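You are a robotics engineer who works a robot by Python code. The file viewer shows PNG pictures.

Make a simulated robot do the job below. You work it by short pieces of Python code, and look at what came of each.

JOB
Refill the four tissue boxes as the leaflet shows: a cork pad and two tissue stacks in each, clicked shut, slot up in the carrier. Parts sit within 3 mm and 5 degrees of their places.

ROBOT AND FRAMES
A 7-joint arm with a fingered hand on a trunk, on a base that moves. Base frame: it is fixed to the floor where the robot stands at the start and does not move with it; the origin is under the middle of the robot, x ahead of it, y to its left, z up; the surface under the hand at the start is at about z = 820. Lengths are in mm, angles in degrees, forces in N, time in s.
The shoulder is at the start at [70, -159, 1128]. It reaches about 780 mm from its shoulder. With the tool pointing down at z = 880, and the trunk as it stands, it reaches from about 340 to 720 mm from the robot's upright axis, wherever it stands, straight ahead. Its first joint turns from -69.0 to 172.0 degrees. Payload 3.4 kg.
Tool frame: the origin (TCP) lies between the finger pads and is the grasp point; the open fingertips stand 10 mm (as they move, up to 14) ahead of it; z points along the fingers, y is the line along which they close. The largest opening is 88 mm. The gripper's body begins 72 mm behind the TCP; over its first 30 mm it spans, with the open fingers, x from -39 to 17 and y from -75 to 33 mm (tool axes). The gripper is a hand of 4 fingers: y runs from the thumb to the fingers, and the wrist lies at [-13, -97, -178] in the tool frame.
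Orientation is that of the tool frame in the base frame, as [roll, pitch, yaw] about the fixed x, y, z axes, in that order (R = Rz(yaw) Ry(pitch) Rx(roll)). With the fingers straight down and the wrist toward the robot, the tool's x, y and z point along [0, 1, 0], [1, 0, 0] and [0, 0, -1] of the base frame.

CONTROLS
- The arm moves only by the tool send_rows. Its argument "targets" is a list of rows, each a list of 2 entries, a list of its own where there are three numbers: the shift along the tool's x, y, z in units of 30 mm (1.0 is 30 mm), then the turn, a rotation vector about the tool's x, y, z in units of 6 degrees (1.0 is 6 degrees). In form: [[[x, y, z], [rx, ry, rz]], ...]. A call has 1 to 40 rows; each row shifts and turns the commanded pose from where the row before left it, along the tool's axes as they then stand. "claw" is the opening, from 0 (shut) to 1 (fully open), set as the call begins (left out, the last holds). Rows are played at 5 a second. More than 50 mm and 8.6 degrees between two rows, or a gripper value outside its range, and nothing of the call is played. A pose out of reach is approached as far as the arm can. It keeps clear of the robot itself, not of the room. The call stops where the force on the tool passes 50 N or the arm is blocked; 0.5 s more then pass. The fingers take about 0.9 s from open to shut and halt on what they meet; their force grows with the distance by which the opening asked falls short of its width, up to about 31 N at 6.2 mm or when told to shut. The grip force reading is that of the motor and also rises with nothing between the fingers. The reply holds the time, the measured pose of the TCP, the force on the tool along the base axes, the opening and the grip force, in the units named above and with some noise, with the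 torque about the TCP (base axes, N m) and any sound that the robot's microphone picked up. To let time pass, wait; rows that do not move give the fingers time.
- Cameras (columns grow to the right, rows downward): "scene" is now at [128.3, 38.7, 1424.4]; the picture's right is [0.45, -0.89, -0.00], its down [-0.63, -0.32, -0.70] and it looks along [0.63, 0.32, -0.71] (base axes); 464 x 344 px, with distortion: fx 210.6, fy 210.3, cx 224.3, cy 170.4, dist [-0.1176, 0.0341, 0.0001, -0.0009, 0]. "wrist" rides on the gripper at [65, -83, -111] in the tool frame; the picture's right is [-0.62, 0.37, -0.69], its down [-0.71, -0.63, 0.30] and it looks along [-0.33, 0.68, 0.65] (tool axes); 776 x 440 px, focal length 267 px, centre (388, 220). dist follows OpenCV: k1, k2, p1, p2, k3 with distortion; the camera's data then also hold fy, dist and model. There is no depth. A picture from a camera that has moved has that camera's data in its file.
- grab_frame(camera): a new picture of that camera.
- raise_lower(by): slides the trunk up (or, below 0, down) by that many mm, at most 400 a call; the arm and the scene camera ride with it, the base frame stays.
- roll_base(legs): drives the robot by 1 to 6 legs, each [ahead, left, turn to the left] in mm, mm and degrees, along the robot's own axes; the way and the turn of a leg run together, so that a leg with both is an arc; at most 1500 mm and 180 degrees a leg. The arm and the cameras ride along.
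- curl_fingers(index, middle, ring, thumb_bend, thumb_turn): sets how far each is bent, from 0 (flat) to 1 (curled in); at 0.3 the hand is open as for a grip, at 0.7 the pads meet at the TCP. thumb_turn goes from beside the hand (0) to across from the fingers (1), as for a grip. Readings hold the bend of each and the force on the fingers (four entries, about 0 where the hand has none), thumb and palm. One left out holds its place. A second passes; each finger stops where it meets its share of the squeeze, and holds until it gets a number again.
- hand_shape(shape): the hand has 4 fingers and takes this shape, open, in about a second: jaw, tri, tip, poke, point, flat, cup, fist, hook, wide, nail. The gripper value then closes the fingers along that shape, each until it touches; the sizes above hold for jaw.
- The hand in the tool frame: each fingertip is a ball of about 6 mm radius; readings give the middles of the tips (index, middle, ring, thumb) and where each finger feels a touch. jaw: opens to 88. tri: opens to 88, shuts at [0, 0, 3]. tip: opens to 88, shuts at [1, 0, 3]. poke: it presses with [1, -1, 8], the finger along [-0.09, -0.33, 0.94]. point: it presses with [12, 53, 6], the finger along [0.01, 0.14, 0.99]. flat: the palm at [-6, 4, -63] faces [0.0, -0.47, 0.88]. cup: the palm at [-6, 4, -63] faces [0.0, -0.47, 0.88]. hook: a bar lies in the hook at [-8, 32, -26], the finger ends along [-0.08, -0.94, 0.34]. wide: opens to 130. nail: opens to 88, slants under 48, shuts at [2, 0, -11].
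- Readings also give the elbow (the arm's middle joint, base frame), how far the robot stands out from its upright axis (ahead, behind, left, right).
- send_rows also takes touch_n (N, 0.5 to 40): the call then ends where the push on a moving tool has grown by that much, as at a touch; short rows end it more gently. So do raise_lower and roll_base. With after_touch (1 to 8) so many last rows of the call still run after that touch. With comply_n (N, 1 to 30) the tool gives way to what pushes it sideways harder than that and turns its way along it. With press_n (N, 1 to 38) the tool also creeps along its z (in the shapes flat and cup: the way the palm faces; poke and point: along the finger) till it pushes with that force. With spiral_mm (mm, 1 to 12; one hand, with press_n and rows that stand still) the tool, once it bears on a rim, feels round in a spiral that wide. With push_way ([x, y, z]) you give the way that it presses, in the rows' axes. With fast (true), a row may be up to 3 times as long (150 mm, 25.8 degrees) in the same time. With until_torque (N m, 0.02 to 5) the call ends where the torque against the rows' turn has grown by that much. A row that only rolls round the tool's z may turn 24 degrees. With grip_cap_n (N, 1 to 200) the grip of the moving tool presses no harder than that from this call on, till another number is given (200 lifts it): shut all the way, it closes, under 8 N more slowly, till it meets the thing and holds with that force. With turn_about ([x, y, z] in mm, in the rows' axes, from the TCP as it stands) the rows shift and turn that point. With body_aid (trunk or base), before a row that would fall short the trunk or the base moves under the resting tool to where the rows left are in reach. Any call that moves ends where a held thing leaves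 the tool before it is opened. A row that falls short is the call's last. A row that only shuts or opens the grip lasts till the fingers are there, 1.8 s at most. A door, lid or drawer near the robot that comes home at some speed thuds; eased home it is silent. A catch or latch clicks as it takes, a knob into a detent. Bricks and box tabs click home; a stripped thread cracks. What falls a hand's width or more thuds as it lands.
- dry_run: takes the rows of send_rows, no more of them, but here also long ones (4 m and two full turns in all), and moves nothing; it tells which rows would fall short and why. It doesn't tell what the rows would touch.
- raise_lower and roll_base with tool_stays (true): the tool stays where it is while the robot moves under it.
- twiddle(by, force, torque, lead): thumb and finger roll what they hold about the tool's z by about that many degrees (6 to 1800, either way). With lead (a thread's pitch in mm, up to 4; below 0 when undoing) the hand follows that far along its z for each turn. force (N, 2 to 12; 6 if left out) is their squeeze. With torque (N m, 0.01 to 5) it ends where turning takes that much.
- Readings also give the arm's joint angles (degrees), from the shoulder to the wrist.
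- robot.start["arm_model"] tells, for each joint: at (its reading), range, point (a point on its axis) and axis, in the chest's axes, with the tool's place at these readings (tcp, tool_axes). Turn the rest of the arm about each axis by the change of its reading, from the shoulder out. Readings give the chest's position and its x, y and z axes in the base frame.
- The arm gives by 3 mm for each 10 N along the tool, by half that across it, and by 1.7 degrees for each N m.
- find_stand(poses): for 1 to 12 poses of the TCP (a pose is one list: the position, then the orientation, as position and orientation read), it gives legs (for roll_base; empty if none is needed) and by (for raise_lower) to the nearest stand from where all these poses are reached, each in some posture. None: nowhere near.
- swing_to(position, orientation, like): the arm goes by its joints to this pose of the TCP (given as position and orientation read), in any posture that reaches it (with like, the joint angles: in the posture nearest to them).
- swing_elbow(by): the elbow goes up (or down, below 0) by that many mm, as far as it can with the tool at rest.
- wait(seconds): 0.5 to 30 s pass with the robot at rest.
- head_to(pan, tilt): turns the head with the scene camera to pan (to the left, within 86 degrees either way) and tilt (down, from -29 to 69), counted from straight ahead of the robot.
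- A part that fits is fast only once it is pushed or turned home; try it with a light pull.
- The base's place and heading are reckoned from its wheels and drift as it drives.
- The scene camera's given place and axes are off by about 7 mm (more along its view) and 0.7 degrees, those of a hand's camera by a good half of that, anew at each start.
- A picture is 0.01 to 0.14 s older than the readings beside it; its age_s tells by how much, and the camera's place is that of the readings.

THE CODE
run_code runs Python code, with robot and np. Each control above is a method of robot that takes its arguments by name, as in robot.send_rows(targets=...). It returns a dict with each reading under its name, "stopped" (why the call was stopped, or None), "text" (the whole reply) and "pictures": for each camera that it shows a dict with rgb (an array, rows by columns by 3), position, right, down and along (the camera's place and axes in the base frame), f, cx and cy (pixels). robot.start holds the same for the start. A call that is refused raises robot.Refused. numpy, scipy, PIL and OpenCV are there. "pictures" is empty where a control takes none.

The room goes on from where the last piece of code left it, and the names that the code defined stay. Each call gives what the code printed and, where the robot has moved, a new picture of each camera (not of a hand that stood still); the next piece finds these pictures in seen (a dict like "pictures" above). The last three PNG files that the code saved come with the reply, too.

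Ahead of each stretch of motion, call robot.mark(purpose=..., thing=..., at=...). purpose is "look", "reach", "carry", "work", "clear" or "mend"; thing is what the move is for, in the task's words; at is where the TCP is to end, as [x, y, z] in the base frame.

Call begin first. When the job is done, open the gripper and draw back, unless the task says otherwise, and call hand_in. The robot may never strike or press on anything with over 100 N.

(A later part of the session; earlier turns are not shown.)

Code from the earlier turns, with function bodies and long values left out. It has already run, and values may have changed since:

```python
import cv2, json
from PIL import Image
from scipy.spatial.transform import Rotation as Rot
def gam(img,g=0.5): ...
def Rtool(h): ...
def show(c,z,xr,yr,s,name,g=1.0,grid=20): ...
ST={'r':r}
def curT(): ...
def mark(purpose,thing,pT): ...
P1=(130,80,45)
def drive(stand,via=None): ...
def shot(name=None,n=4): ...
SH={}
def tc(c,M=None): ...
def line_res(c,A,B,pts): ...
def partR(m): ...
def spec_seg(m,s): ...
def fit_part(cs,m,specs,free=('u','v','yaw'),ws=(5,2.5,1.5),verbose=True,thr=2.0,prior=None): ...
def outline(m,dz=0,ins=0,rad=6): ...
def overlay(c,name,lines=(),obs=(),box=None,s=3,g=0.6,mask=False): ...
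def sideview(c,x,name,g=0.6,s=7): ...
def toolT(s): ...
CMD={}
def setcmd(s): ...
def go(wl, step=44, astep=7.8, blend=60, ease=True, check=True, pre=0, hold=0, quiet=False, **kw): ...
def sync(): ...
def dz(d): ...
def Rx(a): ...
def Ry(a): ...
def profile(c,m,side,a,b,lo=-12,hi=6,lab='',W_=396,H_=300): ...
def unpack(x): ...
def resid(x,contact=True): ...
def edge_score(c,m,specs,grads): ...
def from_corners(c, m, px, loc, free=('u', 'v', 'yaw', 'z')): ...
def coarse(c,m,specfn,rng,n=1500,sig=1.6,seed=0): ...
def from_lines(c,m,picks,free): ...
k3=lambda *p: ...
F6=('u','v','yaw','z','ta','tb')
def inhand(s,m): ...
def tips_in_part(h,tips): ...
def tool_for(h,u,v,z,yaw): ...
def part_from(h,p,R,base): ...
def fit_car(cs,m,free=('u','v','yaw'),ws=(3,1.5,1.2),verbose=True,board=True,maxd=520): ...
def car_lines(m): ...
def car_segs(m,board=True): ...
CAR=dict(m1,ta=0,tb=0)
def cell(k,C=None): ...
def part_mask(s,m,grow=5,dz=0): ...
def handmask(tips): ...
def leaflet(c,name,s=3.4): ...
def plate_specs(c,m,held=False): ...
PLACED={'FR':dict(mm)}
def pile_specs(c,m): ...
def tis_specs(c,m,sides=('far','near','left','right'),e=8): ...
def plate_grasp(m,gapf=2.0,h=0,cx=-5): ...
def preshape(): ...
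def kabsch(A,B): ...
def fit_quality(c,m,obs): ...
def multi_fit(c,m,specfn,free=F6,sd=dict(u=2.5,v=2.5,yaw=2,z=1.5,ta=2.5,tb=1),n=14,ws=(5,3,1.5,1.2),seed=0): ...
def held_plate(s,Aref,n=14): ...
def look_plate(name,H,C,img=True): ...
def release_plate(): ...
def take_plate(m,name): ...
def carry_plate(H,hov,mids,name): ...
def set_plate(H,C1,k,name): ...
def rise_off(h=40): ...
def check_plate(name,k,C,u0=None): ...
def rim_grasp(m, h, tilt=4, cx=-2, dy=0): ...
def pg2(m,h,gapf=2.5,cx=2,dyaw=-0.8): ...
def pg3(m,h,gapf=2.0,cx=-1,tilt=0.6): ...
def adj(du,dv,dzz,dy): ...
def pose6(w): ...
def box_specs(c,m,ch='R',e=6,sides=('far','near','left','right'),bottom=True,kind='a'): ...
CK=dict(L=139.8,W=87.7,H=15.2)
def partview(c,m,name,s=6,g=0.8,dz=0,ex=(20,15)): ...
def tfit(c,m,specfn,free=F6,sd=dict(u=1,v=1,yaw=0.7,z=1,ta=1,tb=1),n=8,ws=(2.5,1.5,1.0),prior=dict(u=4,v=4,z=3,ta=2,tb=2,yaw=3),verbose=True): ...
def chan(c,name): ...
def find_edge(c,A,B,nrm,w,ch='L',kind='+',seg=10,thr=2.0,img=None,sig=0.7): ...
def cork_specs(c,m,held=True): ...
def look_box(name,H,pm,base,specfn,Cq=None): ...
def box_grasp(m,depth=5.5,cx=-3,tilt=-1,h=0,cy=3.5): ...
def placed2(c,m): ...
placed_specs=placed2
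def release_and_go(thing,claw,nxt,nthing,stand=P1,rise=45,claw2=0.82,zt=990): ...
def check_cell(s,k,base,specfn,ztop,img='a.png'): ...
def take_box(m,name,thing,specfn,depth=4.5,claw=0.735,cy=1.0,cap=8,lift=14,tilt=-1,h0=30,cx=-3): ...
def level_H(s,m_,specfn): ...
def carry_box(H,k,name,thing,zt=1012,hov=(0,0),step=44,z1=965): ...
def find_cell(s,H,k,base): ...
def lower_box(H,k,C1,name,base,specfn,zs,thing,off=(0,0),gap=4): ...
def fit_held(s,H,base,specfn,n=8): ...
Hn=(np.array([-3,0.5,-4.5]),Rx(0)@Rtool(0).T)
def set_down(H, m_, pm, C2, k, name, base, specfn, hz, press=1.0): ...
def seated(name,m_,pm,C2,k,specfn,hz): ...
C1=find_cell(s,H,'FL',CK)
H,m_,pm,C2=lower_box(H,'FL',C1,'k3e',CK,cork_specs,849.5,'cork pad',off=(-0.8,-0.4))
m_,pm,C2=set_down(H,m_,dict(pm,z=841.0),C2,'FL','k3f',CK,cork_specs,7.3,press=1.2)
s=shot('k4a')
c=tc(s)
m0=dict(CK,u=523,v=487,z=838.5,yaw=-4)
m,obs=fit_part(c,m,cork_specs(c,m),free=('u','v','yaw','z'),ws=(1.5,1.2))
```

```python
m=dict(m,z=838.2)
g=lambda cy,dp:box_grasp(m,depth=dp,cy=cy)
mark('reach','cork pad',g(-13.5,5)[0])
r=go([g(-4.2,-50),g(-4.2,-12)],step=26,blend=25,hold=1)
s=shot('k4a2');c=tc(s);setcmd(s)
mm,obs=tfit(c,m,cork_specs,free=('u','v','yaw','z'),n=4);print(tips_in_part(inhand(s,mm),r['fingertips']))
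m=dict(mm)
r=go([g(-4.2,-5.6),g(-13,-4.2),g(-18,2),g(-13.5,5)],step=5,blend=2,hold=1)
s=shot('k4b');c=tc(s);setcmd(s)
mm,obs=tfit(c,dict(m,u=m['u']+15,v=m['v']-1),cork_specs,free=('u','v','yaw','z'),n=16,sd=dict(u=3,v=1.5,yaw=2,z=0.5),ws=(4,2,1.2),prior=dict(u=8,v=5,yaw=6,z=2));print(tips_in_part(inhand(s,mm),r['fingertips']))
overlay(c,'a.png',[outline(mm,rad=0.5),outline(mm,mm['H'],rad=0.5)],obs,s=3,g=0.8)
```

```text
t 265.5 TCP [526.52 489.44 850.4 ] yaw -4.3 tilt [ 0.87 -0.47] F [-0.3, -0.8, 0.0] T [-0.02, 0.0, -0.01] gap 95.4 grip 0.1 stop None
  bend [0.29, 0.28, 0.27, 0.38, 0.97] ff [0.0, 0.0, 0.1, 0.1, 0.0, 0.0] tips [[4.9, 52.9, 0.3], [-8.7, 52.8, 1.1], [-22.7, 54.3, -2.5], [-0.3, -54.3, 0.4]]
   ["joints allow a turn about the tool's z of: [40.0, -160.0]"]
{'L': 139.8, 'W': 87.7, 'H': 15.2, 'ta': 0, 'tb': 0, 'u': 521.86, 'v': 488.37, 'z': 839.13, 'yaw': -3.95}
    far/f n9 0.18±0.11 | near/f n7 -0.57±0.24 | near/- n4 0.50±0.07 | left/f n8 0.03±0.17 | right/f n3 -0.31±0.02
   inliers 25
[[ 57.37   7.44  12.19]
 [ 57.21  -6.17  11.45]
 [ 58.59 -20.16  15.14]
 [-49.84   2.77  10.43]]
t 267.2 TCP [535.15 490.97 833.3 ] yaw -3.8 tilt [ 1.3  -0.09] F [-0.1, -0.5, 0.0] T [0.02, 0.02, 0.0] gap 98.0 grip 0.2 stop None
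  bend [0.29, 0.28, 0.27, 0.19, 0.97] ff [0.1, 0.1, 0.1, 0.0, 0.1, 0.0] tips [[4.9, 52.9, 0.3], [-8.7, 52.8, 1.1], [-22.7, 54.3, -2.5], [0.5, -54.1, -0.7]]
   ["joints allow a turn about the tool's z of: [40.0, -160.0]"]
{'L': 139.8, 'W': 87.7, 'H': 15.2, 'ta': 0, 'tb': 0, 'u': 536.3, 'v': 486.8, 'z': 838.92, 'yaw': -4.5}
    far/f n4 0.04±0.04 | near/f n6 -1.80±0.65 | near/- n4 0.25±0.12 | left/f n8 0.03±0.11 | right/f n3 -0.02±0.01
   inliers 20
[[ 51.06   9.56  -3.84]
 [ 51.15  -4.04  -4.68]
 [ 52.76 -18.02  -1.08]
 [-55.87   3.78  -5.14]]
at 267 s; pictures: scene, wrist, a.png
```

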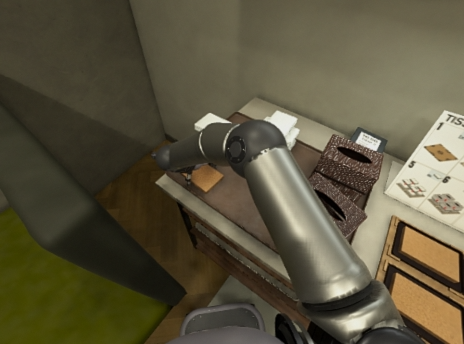

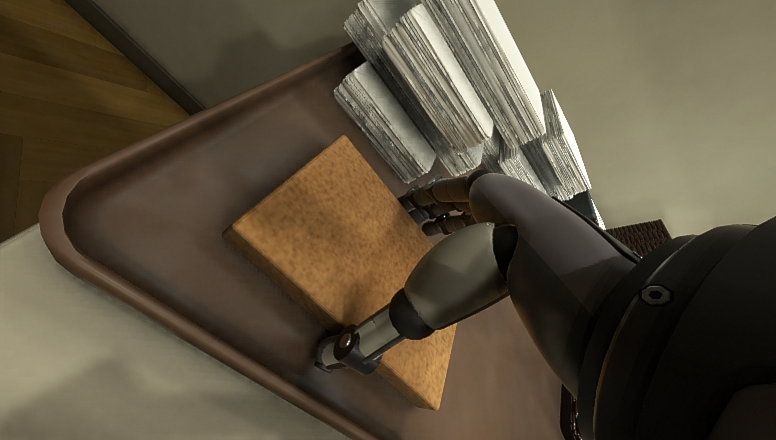

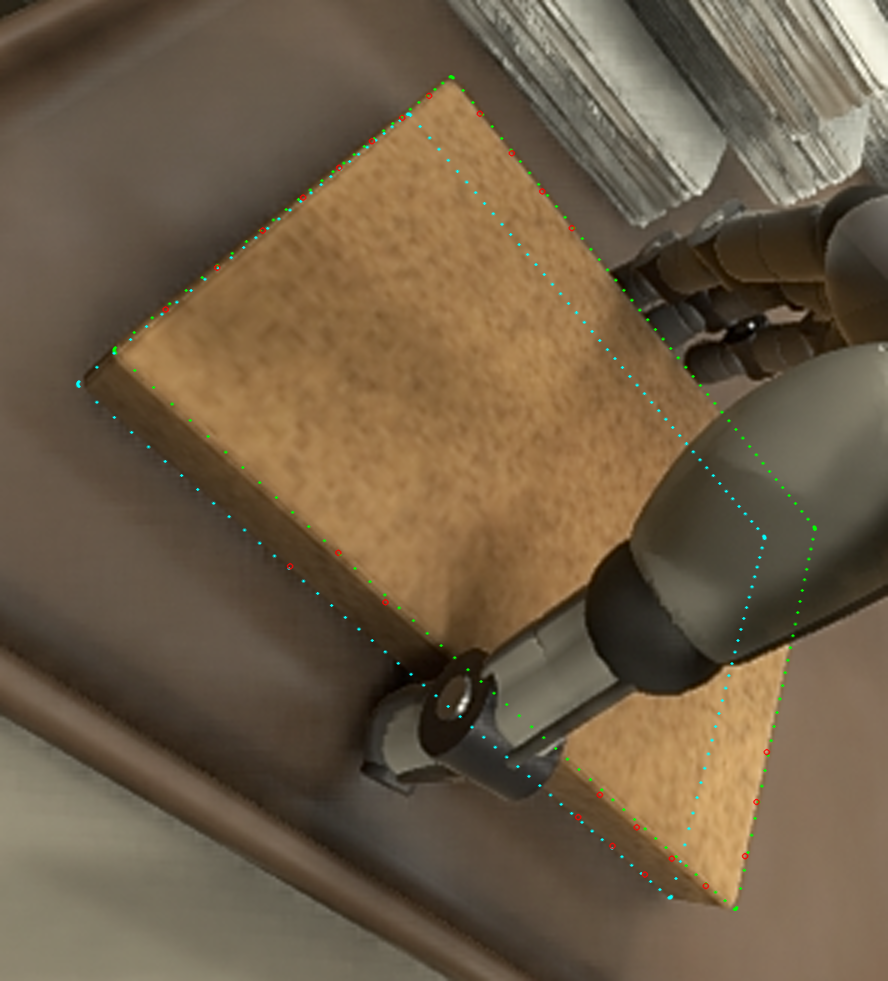

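```python
r=go([],hold=3,claw=0.0,grip_cap_n=8);assert r['finger forces'][4]>4
mark('carry','cork pad',CMD['p']+[-5,0,20])
r=go([(CMD['p']+[-2,0,10],CMD['R']),(CMD['p']+[-6,0,20],CMD['R'])],step=12,blend=4,hold=1)
s=shot('k4c');c=tc(s);setcmd(s)
H=level_H(s,dict(mm,u=mm['u']-7.5,v=mm['v']),cork_specs);print(H[0])
m_=part_from(H,*toolT(s),CK);overlay(c,'a.png',[outline(m_,rad=0.5),outline(m_,m_['H'],rad=0.5)],s=3,g=0.8)
```

```text
t 268.8 TCP [534.85 489.92 834.2 ] yaw -3.8 tilt [1.21 0.12] F [0.1, -0.3, 2.4] T [-0.03, 0.12, -0.02] gap 88.1 grip 8.5 stop None
  bend [0.31, 0.32, 0.33, 0.25, 0.97] ff [4.4, 1.7, 1.7, 0.0, 8.6, 0.1] tips [[5.5, 49.4, 2.5], [-9.1, 48.2, 4.6], [-22.3, 47.5, 0.1], [0.4, -51.3, 0.9]]
   ['mean force: [-0.13, 0.0, 0.87]', 'touch: [[4.3, 44.6, -5.4], [-9.1, 42.7, 3.6], [-24.0, 42.3, -0.7], [1.0, -44.7, -5.7]]', "joints allow a turn about the tool's z of: [40.0, -160.0]"]
t 269.9 TCP [528.2  490.63 853.5 ] yaw -3.8 tilt [1.2  0.02] F [-0.2, -0.4, -1.9] T [0.02, -0.01, 0.0] gap 87.6 grip 8.0 stop None
  bend [0.32, 0.32, 0.33, 0.24, 0.97] ff [3.8, 2.0, 2.0, 0.0, 7.5, 0.1] tips [[5.5, 49.4, 2.5], [-9.3, 47.3, 2.8], [-22.3, 47.5, 0.1], [-0.2, -49.9, 1.4]]
   ['touch: [[4.9, 44.4, -5.9], [-9.4, 44.2, 3.0], [-23.1, 43.2, 0.7], [1.2, -44.5, -5.7]]', "joints allow a turn about the tool's z of: [40.0, -160.0]"]
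{'L': 139.8, 'W': 87.7, 'H': 15.2, 'ta': 0, 'tb': 0, 'u': 528.44, 'v': 487.19, 'z': 859.92, 'yaw': -5.49}
    far/f n4 0.00±0.45 | near/f n2 -3.24±0.02 | near/- n7 -0.01±0.25 | left/f n8 -0.10±0.62
   inliers 13
[-4.27  0.28 -6.82]
at 270 s; pictures: scene, wrist, a.png
```

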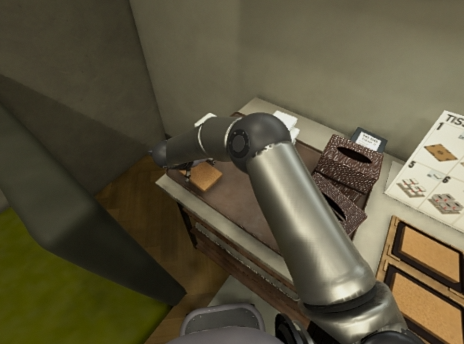

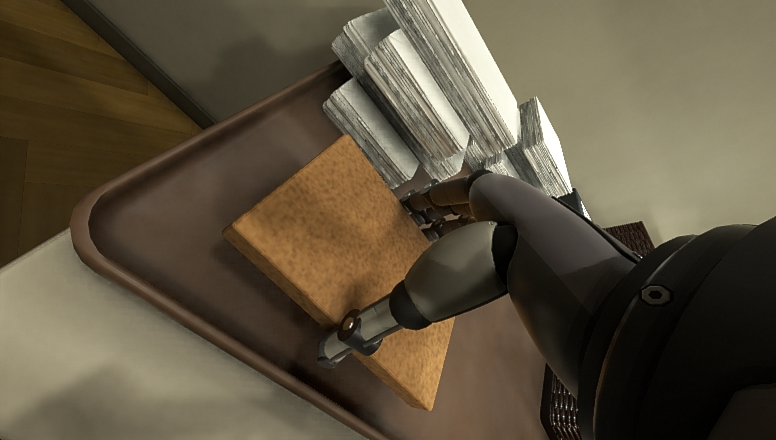

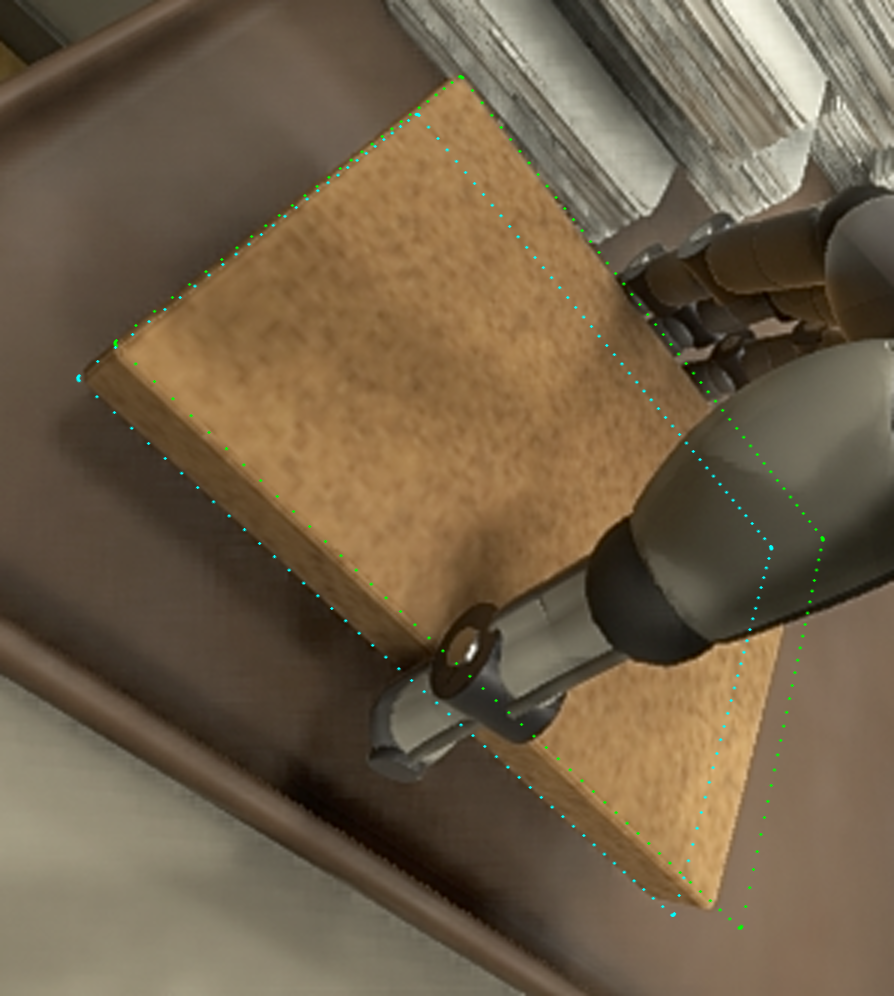

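```python
def corner_fit(s,px,base,specfn,m0=None):
    c=tc(s);p,R=toolT(s);W,L=base['W']/2,base['L']/2
    m0=from_corners(c,m0 or part_from((np.array([-3,0.5,-4.5]),Rtool(0).T),p,R,base),np.array(px,float),[(-W,L,0),(W,L,0),(-W,-L,0)],free=F6)
    return tfit(c,m0,specfn,n=8,ws=(3,1.5,1.2),prior=dict(u=4,v=4,z=3,ta=3,tb=3,yaw=2))
m_,obs=corner_fit(s,[(234,226),(348,133),(431,410)],CK,cork_specs)
H=inhand(s,m_);print(H[0],Rot.from_matrix(H[1]@Rtool(0)).as_rotvec(degrees=True),tips_in_part(H,ST['r']['fingertips']))
overlay(c,'a.png',[outline(m_,rad=0.5),outline(m_,m_['H'],rad=0.5)],obs,s=3,g=0.8)
```

```text
{'L': 139.8, 'W': 87.7, 'H': 15.2, 'ta': 2.12, 'tb': -4.1, 'u': 530.97, 'v': 487.21, 'z': 853.7, 'yaw': -4.88}
    far/f n4 -0.02±0.06 | near/f n7 0.01±0.09 | near/- n7 -0.03±0.16 | left/f n8 0.04±0.14
   inliers 26
[-4.11  2.66 -0.54] [-2.84  1.9   1.25] [[ 46.3   10.48  -5.68]
 [ 44.52  -4.36  -5.39]
 [ 45.15 -17.26  -2.28]
 [-52.67   2.74   0.55]]
at 270 s; pictures: a.png
```

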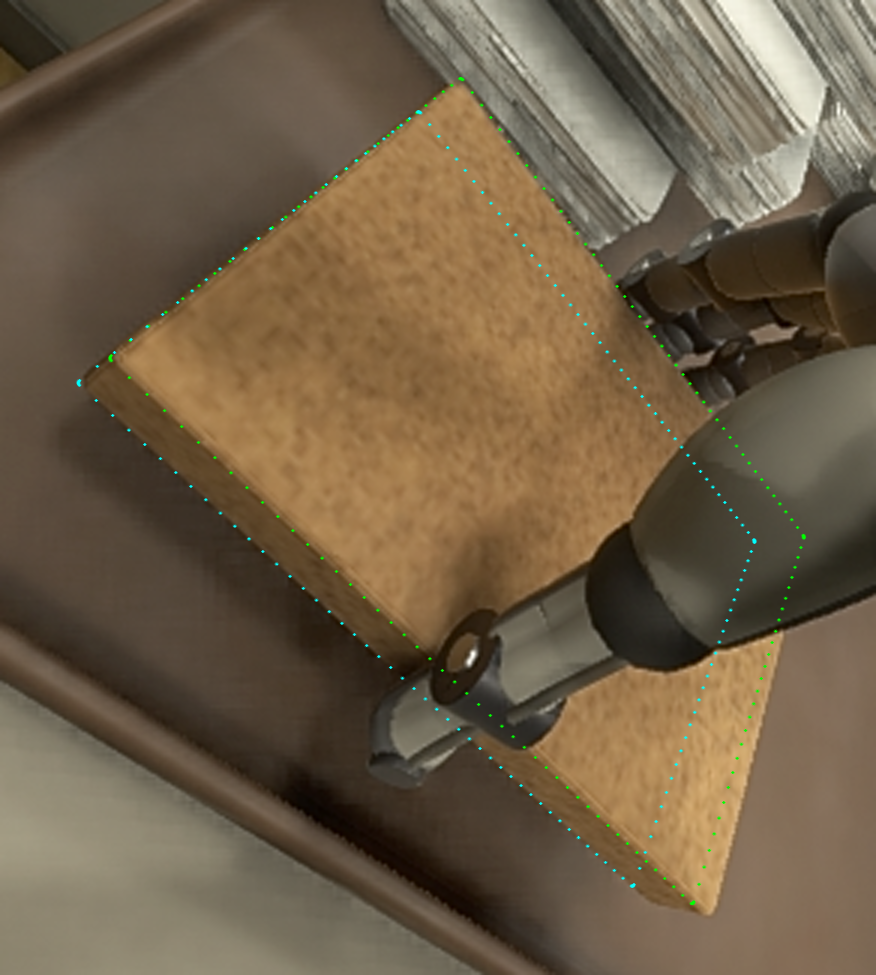

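```python
def cork_specs(c,m,held=True):
    R=partR(m);l=R.T@(c['position']-[m['u'],m['v'],m['z']]);sp_=[];e=3
    for side,d,hw,ext in(('far',l[0],m['W']/2,m['L']/2),('near',-l[0],m['W']/2,m['L']/2),('left',l[1],m['L']/2,m['W']/2),('right',-l[1],m['L']/2,m['W']/2)):
        if d<hw+2:
            sp_.append((side,0.3,0.2,'f','C',-ext+e,ext-e))
            if side=='right': sp_.append((side,0.3,0.2,'-','RB',-ext+e,ext-e))
        else:
            if d>hw+20: sp_.append((side,1.3,0,'f','C',-ext+e,ext-e))
            sp_.append((side,m['H']-0.5,0,'-','L',-ext+e,ext-e))
    return sp_
def fit_held(s,H,base,specfn,n=8,verbose=True):
    c=tc(s);m0=part_from(H,*toolT(s),base)
    m_,obs=tfit(c,m0,specfn,n=n,ws=(5,3,1.5,1.2),sd=dict(u=1,v=1.5,yaw=0.7,z=1.5,ta=1.5,tb=1),prior=dict(u=5,v=5,z=4,ta=3,tb=3,yaw=3),verbose=verbose)
    return m_,obs,c
for nm in('k1l','k2c','k2d','k2e','k2f','k3c','k3d','k3e','k3f','k4c'):
    m_,obs,c=fit_held(SH[nm],Hn,CK,cork_specs,verbose=False);h=inhand(SH[nm],m_)
    print(nm,h[0],Rot.from_matrix(h[1]@Rtool(0)).as_rotvec(degrees=True),'tilt %.1f %.1f'%(m_['ta'],m_['tb']),[(sp_[0][0]+sp_[3],len(p),round(float(np.median(line_res(c,*spec_seg(m_,sp_)[:2],p))),1)) for _,sp_,p in obs])
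H=h;overlay(c,'a.png',[outline(m_,rad=0.5),outline(m_,m_['H'],rad=0.5)],obs,s=3,g=0.8)
```

```text
k1l [-3.96 -1.63 -5.34] [ 2.34  0.86 -0.43] tilt 0.7 1.2 [('ff', 4, 0.1), ('nf', 8, 0.4), ('n-', 9, -0.2), ('lf', 8, 0.0), ('rf', 3, -0.1), ('r-', 3, 0.0)]
k2c [-2.91  1.31 -3.8 ] [ 0.5  -1.52  0.46] tilt -1.5 -0.4 [('ff', 2, -0.0), ('nf', 8, -0.1), ('n-', 3, 0.1), ('lf', 7, 0.1), ('rf', 3, 0.0), ('r-', 3, 0.0)]
k2d [-2.95  1.06 -3.63] [ 1.35 -3.56  0.04] tilt -3.8 0.5 [('ff', 4, 0.0), ('nf', 8, -0.0), ('n-', 7, 0.1), ('lf', 8, -0.1), ('rf', 3, 0.0), ('r-', 3, 0.1)]
k2e [-2.74  0.9  -3.76] [ 1.48 -1.29  0.59] tilt -1.5 0.6 [('ff', 4, -0.0), ('nf', 5, -0.0), ('n-', 9, 0.0), ('lf', 8, -0.0), ('r-', 3, 0.0)]
k2f [-2.74  0.84 -3.87] [1.46 0.11 0.87] tilt -0.0 0.5 [('ff', 4, -0.0), ('nf', 7, -0.1), ('n-', 9, 0.0), ('lf', 8, -0.0), ('rf', 3, -0.1), ('r-', 3, 0.1)]
k3c [-2.71  0.91 -3.95] [ 0.25 -0.03  0.32] tilt -0.0 -1.0 [('ff', 4, -0.1), ('nf', 9, -0.0), ('n-', 6, 0.1), ('lf', 8, -0.0), ('rf', 2, 0.0), ('r-', 3, 0.1)]
k3d [-2.88  0.93 -4.66] [ 2.62  0.25 -0.11] tilt 0.2 1.6 [('ff', 3, 0.0), ('nf', 8, 0.2), ('n-', 5, -0.2), ('lf', 8, 0.1), ('rf', 2, -0.2), ('r-', 3, -0.1)]
k3e [-3.25  0.98 -4.21] [ 1.14 -0.86 -0.02] tilt -0.8 -0.0 [('ff', 4, -0.0), ('nf', 5, -0.1), ('n-', 9, 0.0), ('lf', 8, -0.0), ('rf', 3, 0.0), ('r-', 3, 0.0)]
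k3f [-3.06  1.   -4.78] [1.41 0.01 0.22] tilt 0.1 0.2 [('ff', 4, -0.0), ('nf', 6, 0.3), ('n-', 9, 0.0), ('lf', 8, -0.0), ('rf', 2, -0.1), ('r-', 3, 0.1)]
k4c [-4.2   1.41 -3.65] [-0.39  1.48  1.37] tilt 1.7 -1.7 [('ff', 4, -0.1), ('nf', 8, -0.1), ('n-', 7, 0.1), ('lf', 8, 0.0), ('rf', 3, 0.0), ('r-', 3, 0.1)]
at 270 s; pictures: a.png
```

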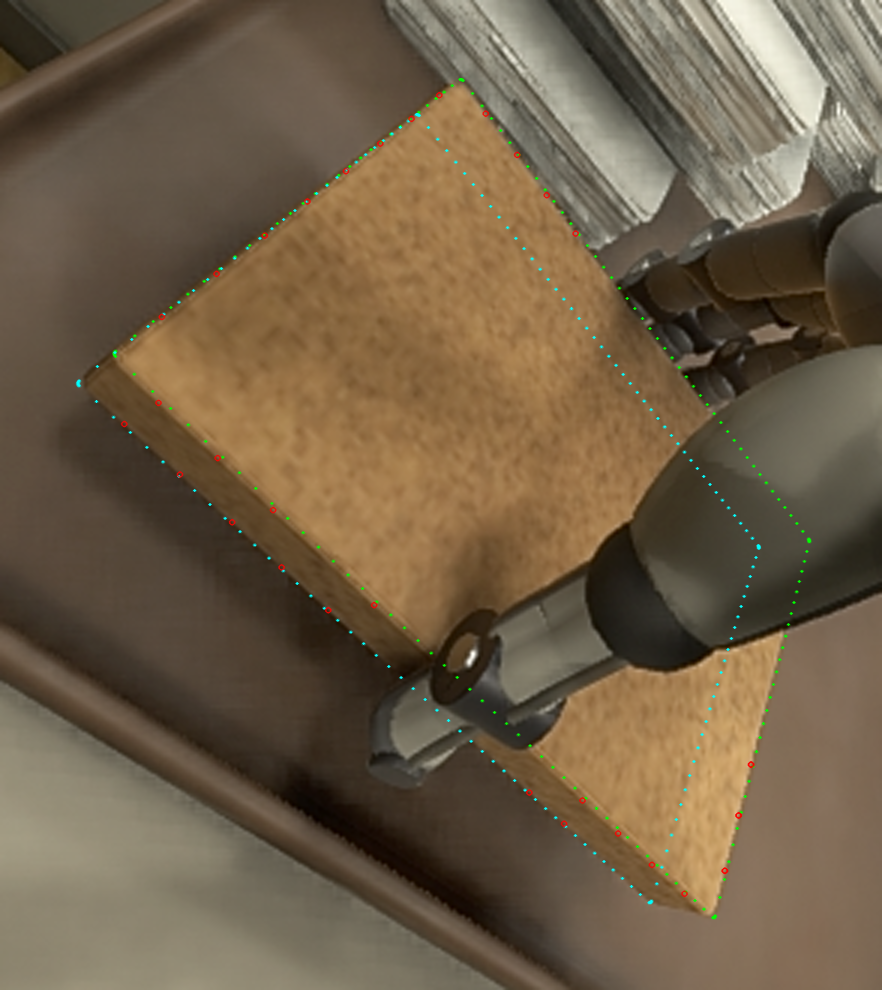

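```python
H=(H[0],Rot.from_rotvec([1.2,0.5,1.2],degrees=True).as_matrix()@Rtool(0).T)
def look_box(name,H,pm,base,specfn,Cq=None):
    s=shot(name) if isinstance(name,str) else name
    setcmd(s);m_,obs,c=fit_held(s,H,base,specfn,n=6)
    cc=dict(c,mask=c['mask']|part_mask(s,m_,3))
    C2,o3=fit_car(cc,dict(Cq,z=836),free=('u','v','z'),ws=(3,2,1.2,1.0),board=False)
    p2,obs2=tfit(cc,dict(pm,u=pm['u']+C2['u']-Cq['u'],v=pm['v']+C2['v']-Cq['v'],z=C2['z']+5.7),placed_specs,free=('u','v','yaw','z'),n=8,sd=dict(u=1.5,v=1.5,yaw=0.4,z=0.7),prior=dict(u=4,v=4,z=0.7,yaw=2))
    overlay(c,'a.png',[outline(m_,rad=1),outline(p2,rad=10)]+car_lines(C2),[(c,a,b) for _,a,b in obs+obs2+o3],box=(40,20,540,440),s=3,g=0.7)
    return inhand(s,m_),m_,p2,C2
s=carry_box(H,'NR','k4d','cork pad',z1=975)
C1=find_cell(s,H,'NR',CK);CAR.update(u=C1['u'],v=C1['v'],yaw=C1['yaw'])
H,m_,pm,C2=lower_box(H,'NR',C1,'k4e',CK,cork_specs,849.5,'cork pad',off=(0,0.7),gap=5);print(H[0],cell('NR',C2))
```

```text
[ 664.66  101.28 1008.28] 45.05539580345758
t 274.3 TCP [ 665.81   99.21 1009.2 ] yaw 44.7 tilt [1.27 0.42] F [-0.1, -0.3, -0.5] T [-0.03, -0.02, 0.0] gap 86.2 grip 7.8 stop None
  bend [0.29, 0.32, 0.33, 0.25, 0.97] ff [4.3, 1.6, 2.3, 0.0, 7.9, 0.1] tips [[4.7, 49.9, 1.9], [-9.3, 47.3, 2.8], [-22.3, 47.5, 0.1], [-0.2, -49.9, 1.4]]
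   ['touch: [[4.5, 44.3, -4.0], [-9.0, 43.7, 2.7], [-23.3, 43.9, 0.7], [0.1, -43.3, -6.3]]', "joints allow a turn about the tool's z of: [340.0, 0.0]"]
base [127.64 -59.     1.  ] stop None
t 276.9 TCP [ 532.9  -414.37 1008.6 ] yaw 1.1 tilt [ 1.21 -0.58] F [-0.4, 0.0, 0.1] T [0.01, -0.01, 0.03] gap 86.1 grip 7.8 stop None
   ['touch: [[4.8, 43.8, -4.2], [-8.6, 43.5, 3.4], [-23.1, 44.0, 0.1], [0.1, -43.3, -7.0]]']
[4.1, 1.6, 2.1, 0.0, 7.7, 0.1] [[4.7, 49.9, 1.9], [-9.3, 47.3, 2.8], [-22.3, 47.5, 0.1], [-0.2, -49.9, 1.4]] [0.29, 0.32, 0.33, 0.25, 0.97]
carrier 55 615.85 -313.11 -0.15
t 278.8 TCP [ 536.04 -415.77  850.1 ] yaw 1.1 tilt [ 1.21 -0.58] F [0.3, 0.6, -0.1] T [-0.01, -0.01, 0.02] gap 86.1 grip 8.2 stop None
  bend [0.3, 0.32, 0.33, 0.25, 0.97] ff [4.0, 1.5, 2.0, 0.0, 7.3, 0.1] tips [[4.7, 49.9, 1.9], [-9.3, 47.3, 2.8], [-22.3, 47.5, 0.1], [-0.2, -49.9, 1.4]]
   ['touch: [[4.7, 44.3, -4.4], [-9.3, 44.1, 2.9], [-23.9, 44.5, 0.0], [-0.2, -43.3, -6.4]]', "joints allow a turn about the tool's z of: [60.0, 0.0]"]
{'L': 139.8, 'W': 87.7, 'H': 15.2, 'ta': -2.44, 'tb': -0.43, 'u': 536.73, 'v': -418.07, 'z': 853.5, 'yaw': 0.01}
    far/f n4 0.00±0.02 | near/f n7 -0.02±0.43 | near/- n9 -0.03±0.10 | left/f n8 -0.00±0.04 | right/f n3 0.08±0.02 | right/- n3 -0.06±0.05
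   inliers 32
{'u': 616.84, 'v': -314.15, 'z': 837.32} n 55 mad 0.22
    {'ui': (11, 0.17), 'uo': (6, 0.21), 'vi': (16, -0.1), 'vo': (22, 0.35)}
{'L': 171.4, 'W': 126.9, 'H': 11, 'h': 7.9, 't': 2.3, 'b': 1.75, 'Hv': 9.2, 'u': 536.39, 'v': -417.72, 'z': 842.36, 'yaw': -0.3, 'ta': 0, 'tb': 0}
    near/- n13 -0.02±0.06 | right/- n1 -0.12±0.00 | right/+ n1 -0.03±0.00 | left/+ n7 0.01±0.04 | right/+ n1 0.17±0.00 | near/+ n10 0.01±0.03
   inliers 33
[-3.84  1.62 -3.54] (np.float64(536.2424707109006), np.float64(-419.2055865229652), -0.1496125155577151)
at 279 s; pictures: scene, wrist, b.png, a.png
```

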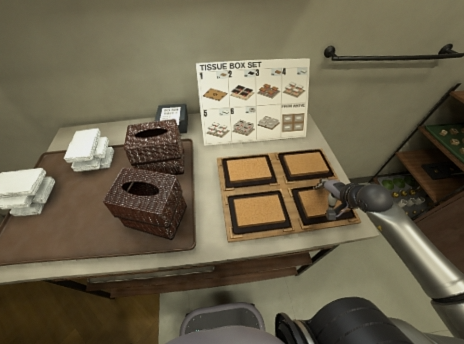

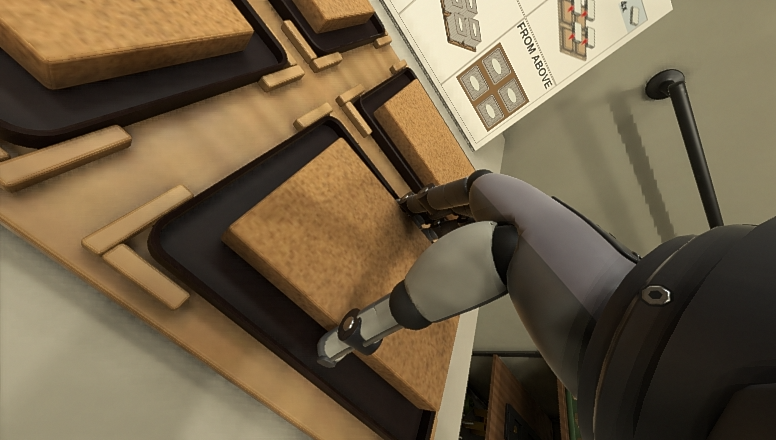

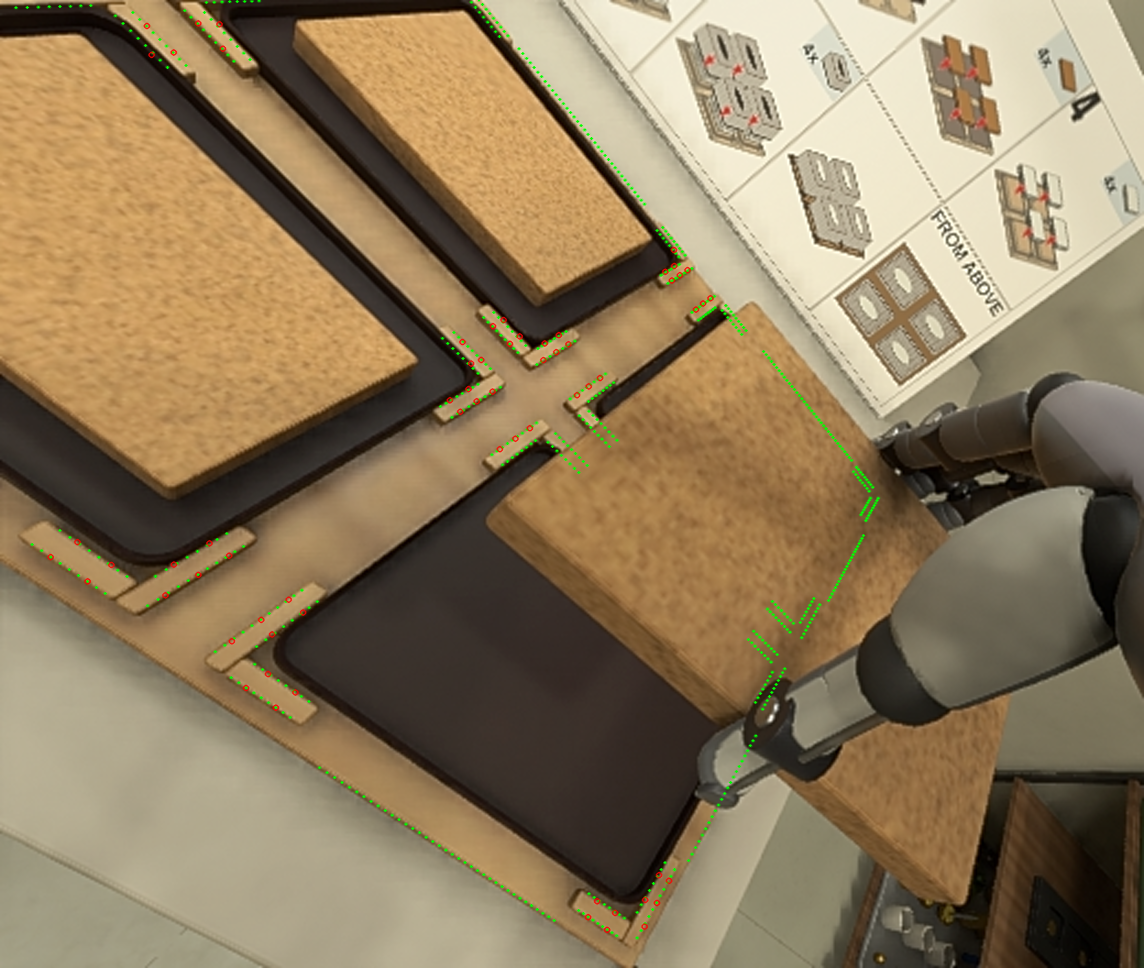

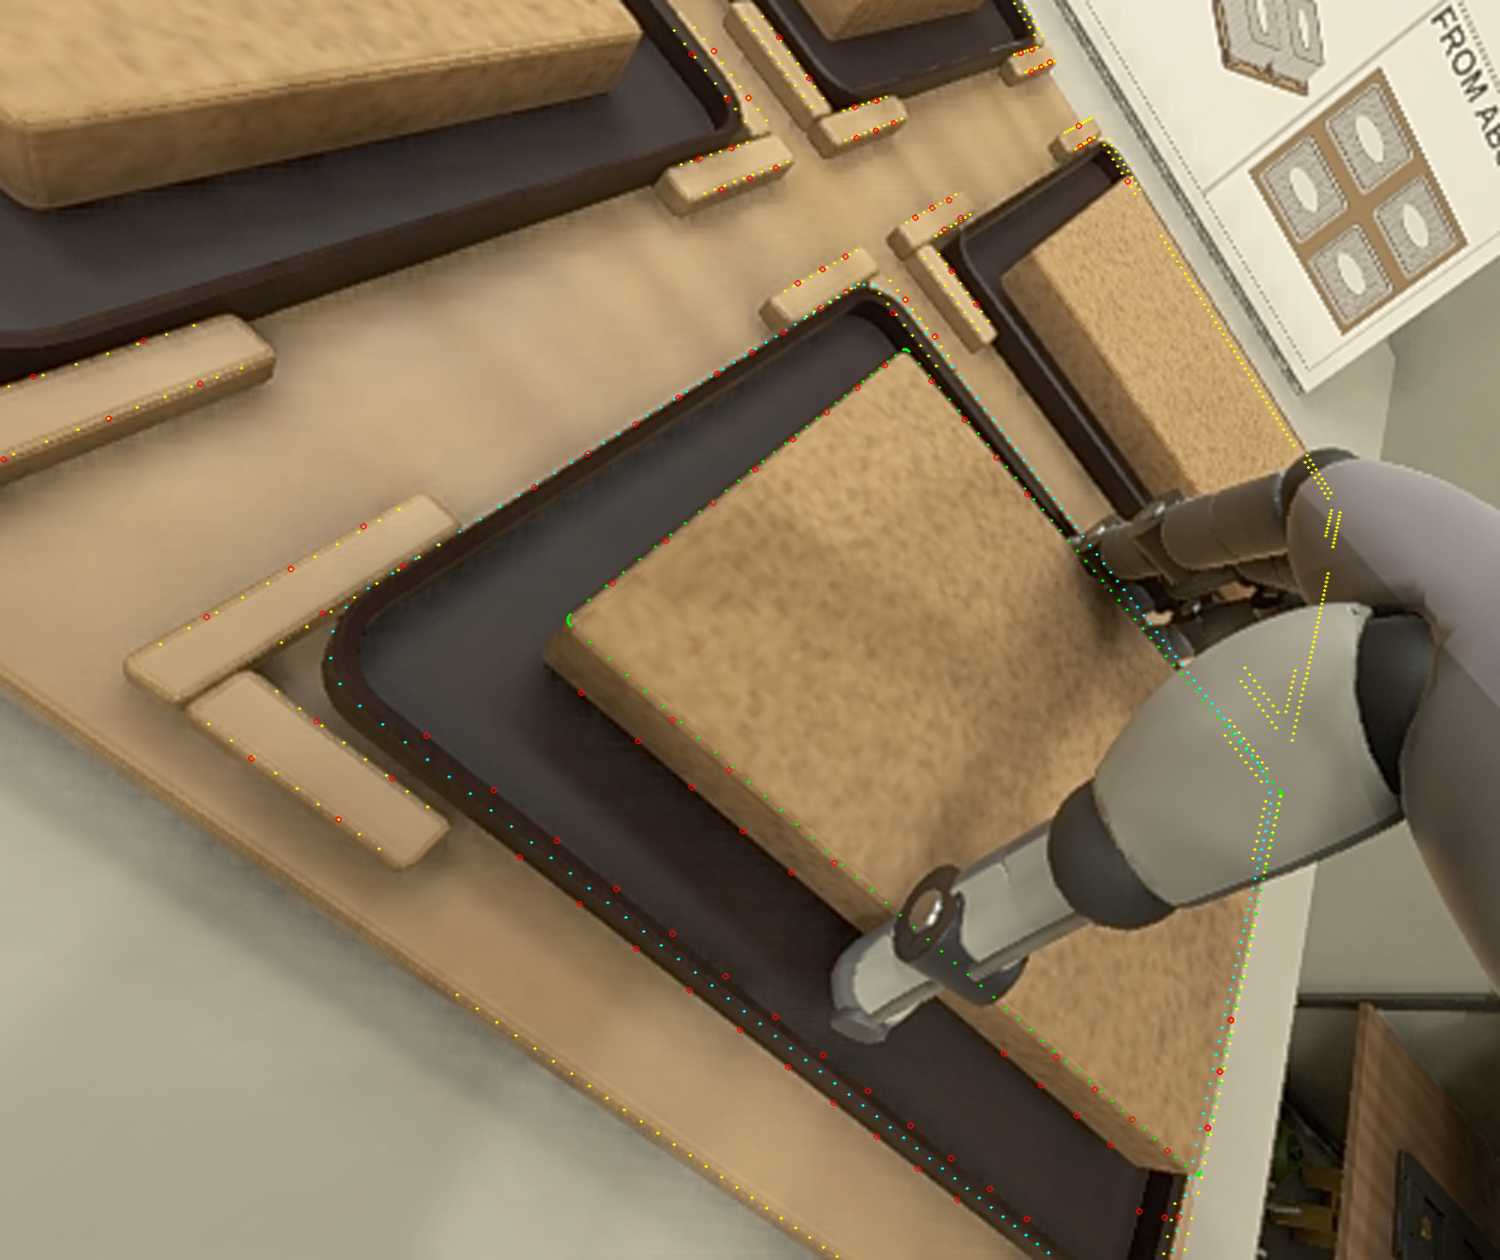

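```python
m_,pm,C2=set_down(H,m_,pm,C2,'NR','k4f',CK,cork_specs,7.3,press=1.0)
```

```text
aim 536.3164559335 -418.46200825082593 849.6637364296867 now 536.7321928792248 -418.0651324111077 853.4993256397028
t 280.0 TCP [ 533.84 -413.6   844.2 ] yaw 1.1 tilt [ 1.11 -0.48] F [0.1, -0.4, 0.9] T [0.03, -0.02, -0.01] gap 81.0 grip 7.8 stop None
  bend [0.3, 0.32, 0.33, 0.35, 0.97] ff [4.0, 1.4, 1.7, 0.0, 6.7, 0.1] tips [[4.7, 49.9, 1.9], [-9.3, 47.1, 4.2], [-23.2, 46.4, 1.4], [0.4, -49.9, 0.5]]
   ['mean force: [0.35, 0.23, 0.79]', 'touch: [[5.5, 43.7, -4.6], [-9.1, 42.5, 3.2], [-23.0, 42.6, 0.6], [-0.2, -43.7, -7.0]]', "joints allow a turn about the tool's z of: [60.0, 0.0]"]
{'L': 171.4, 'W': 126.9, 'H': 11, 'h': 7.9, 't': 2.3, 'b': 1.75, 'Hv': 9.2, 'u': 535.02, 'v': -417.25, 'z': 841.25, 'yaw': -0.27, 'ta': 0, 'tb': 0}
    near/- n11 -0.04±0.04 | right/- n1 -0.17±0.00 | right/+ n1 -0.03±0.00 | left/+ n7 0.01±0.07 | right/+ n1 0.24±0.00 | near/+ n10 0.02±0.02
   inliers 31
{'u': 615.32, 'v': -313.73, 'z': 836.5} n 45 mad 0.24
    {'ui': (8, 0.09), 'uo': (4, 0.23), 'vi': (12, -0.02), 'vo': (21, 0.28)}
{'L': 139.8, 'W': 87.7, 'H': 15.2, 'ta': 0, 'tb': 0, 'u': 534.12, 'v': -418.1, 'z': 849.03, 'yaw': -0.3}
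    far/f n4 -0.88±0.02 | near/f n4 0.32±0.46 | near/- n9 -0.04±0.09 | left/f n8 0.07±0.08 | right/f n3 -0.73±0.07 | right/- n3 -0.51±0.07
   inliers 20
part-plate -0.78 -0.78 yaw -0.03 | part-cell -0.60 0.69
at 280 s; pictures: scene, wrist, a.png
```

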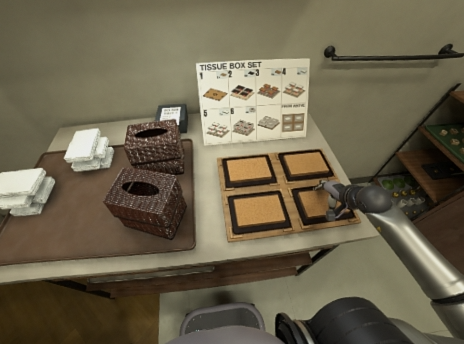

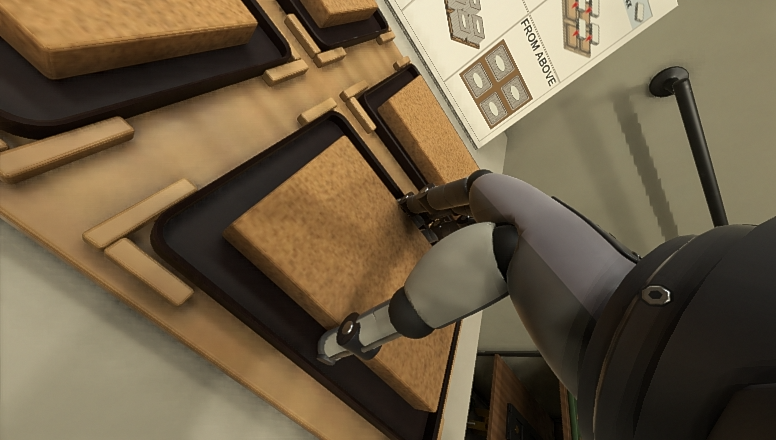

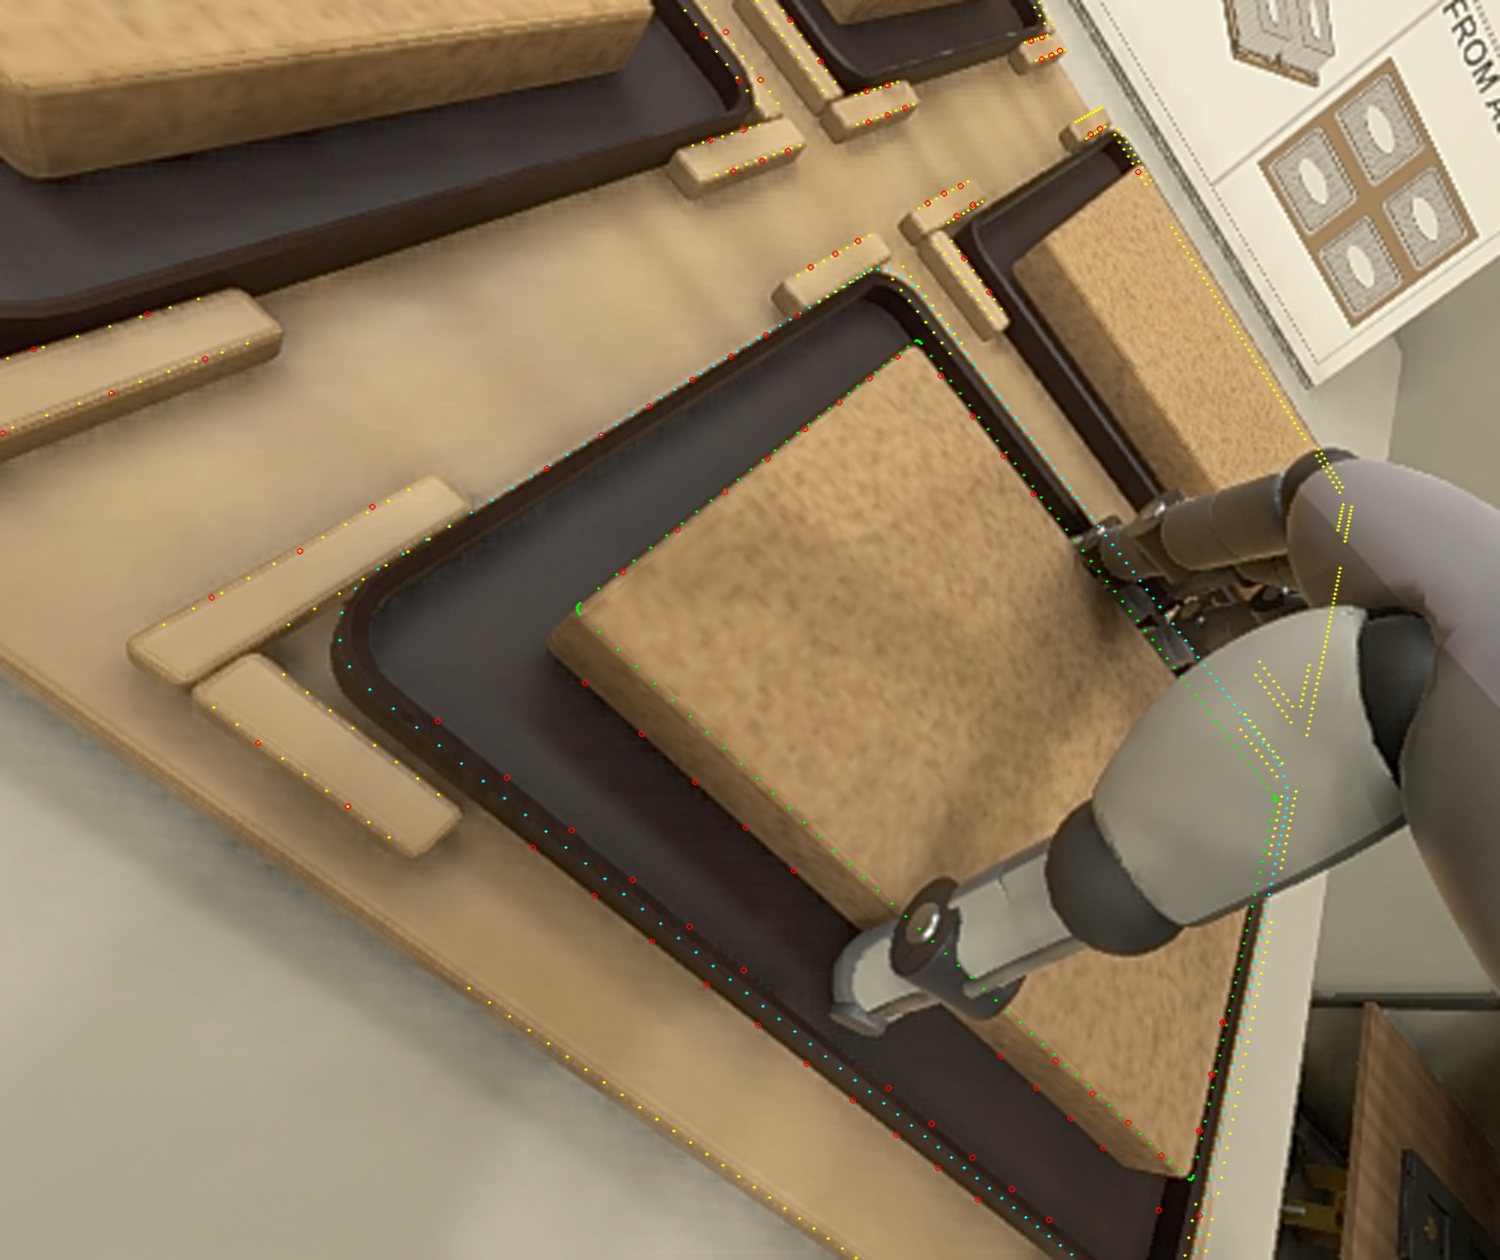

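```python
PLACED['NR']=dict(pm);CAR.update(u=C2['u'],v=C2['v'],yaw=-0.3)
c=tc(SH['k4a']);show(c,921,(560,800),(400,660),4,'a.png',1.2,20)
c=tc(SH['p4i']);show(c,921,(720,960),(240,480),4,'b.png',1.4,20)
zoom_=lambda c,box,s,name,g=1:Image.fromarray(cv2.resize(gam(c['rgb'],g)[box[1]:box[3],box[0]:box[2]],None,fx=s,fy=s,interpolation=cv2.INTER_CUBIC)).save(name)
zoom_(SH['k4a'],(240,50,490,240),6,'c.png',1.3)
```

```text
at 280 s; pictures: a.png, b.png, c.png
```

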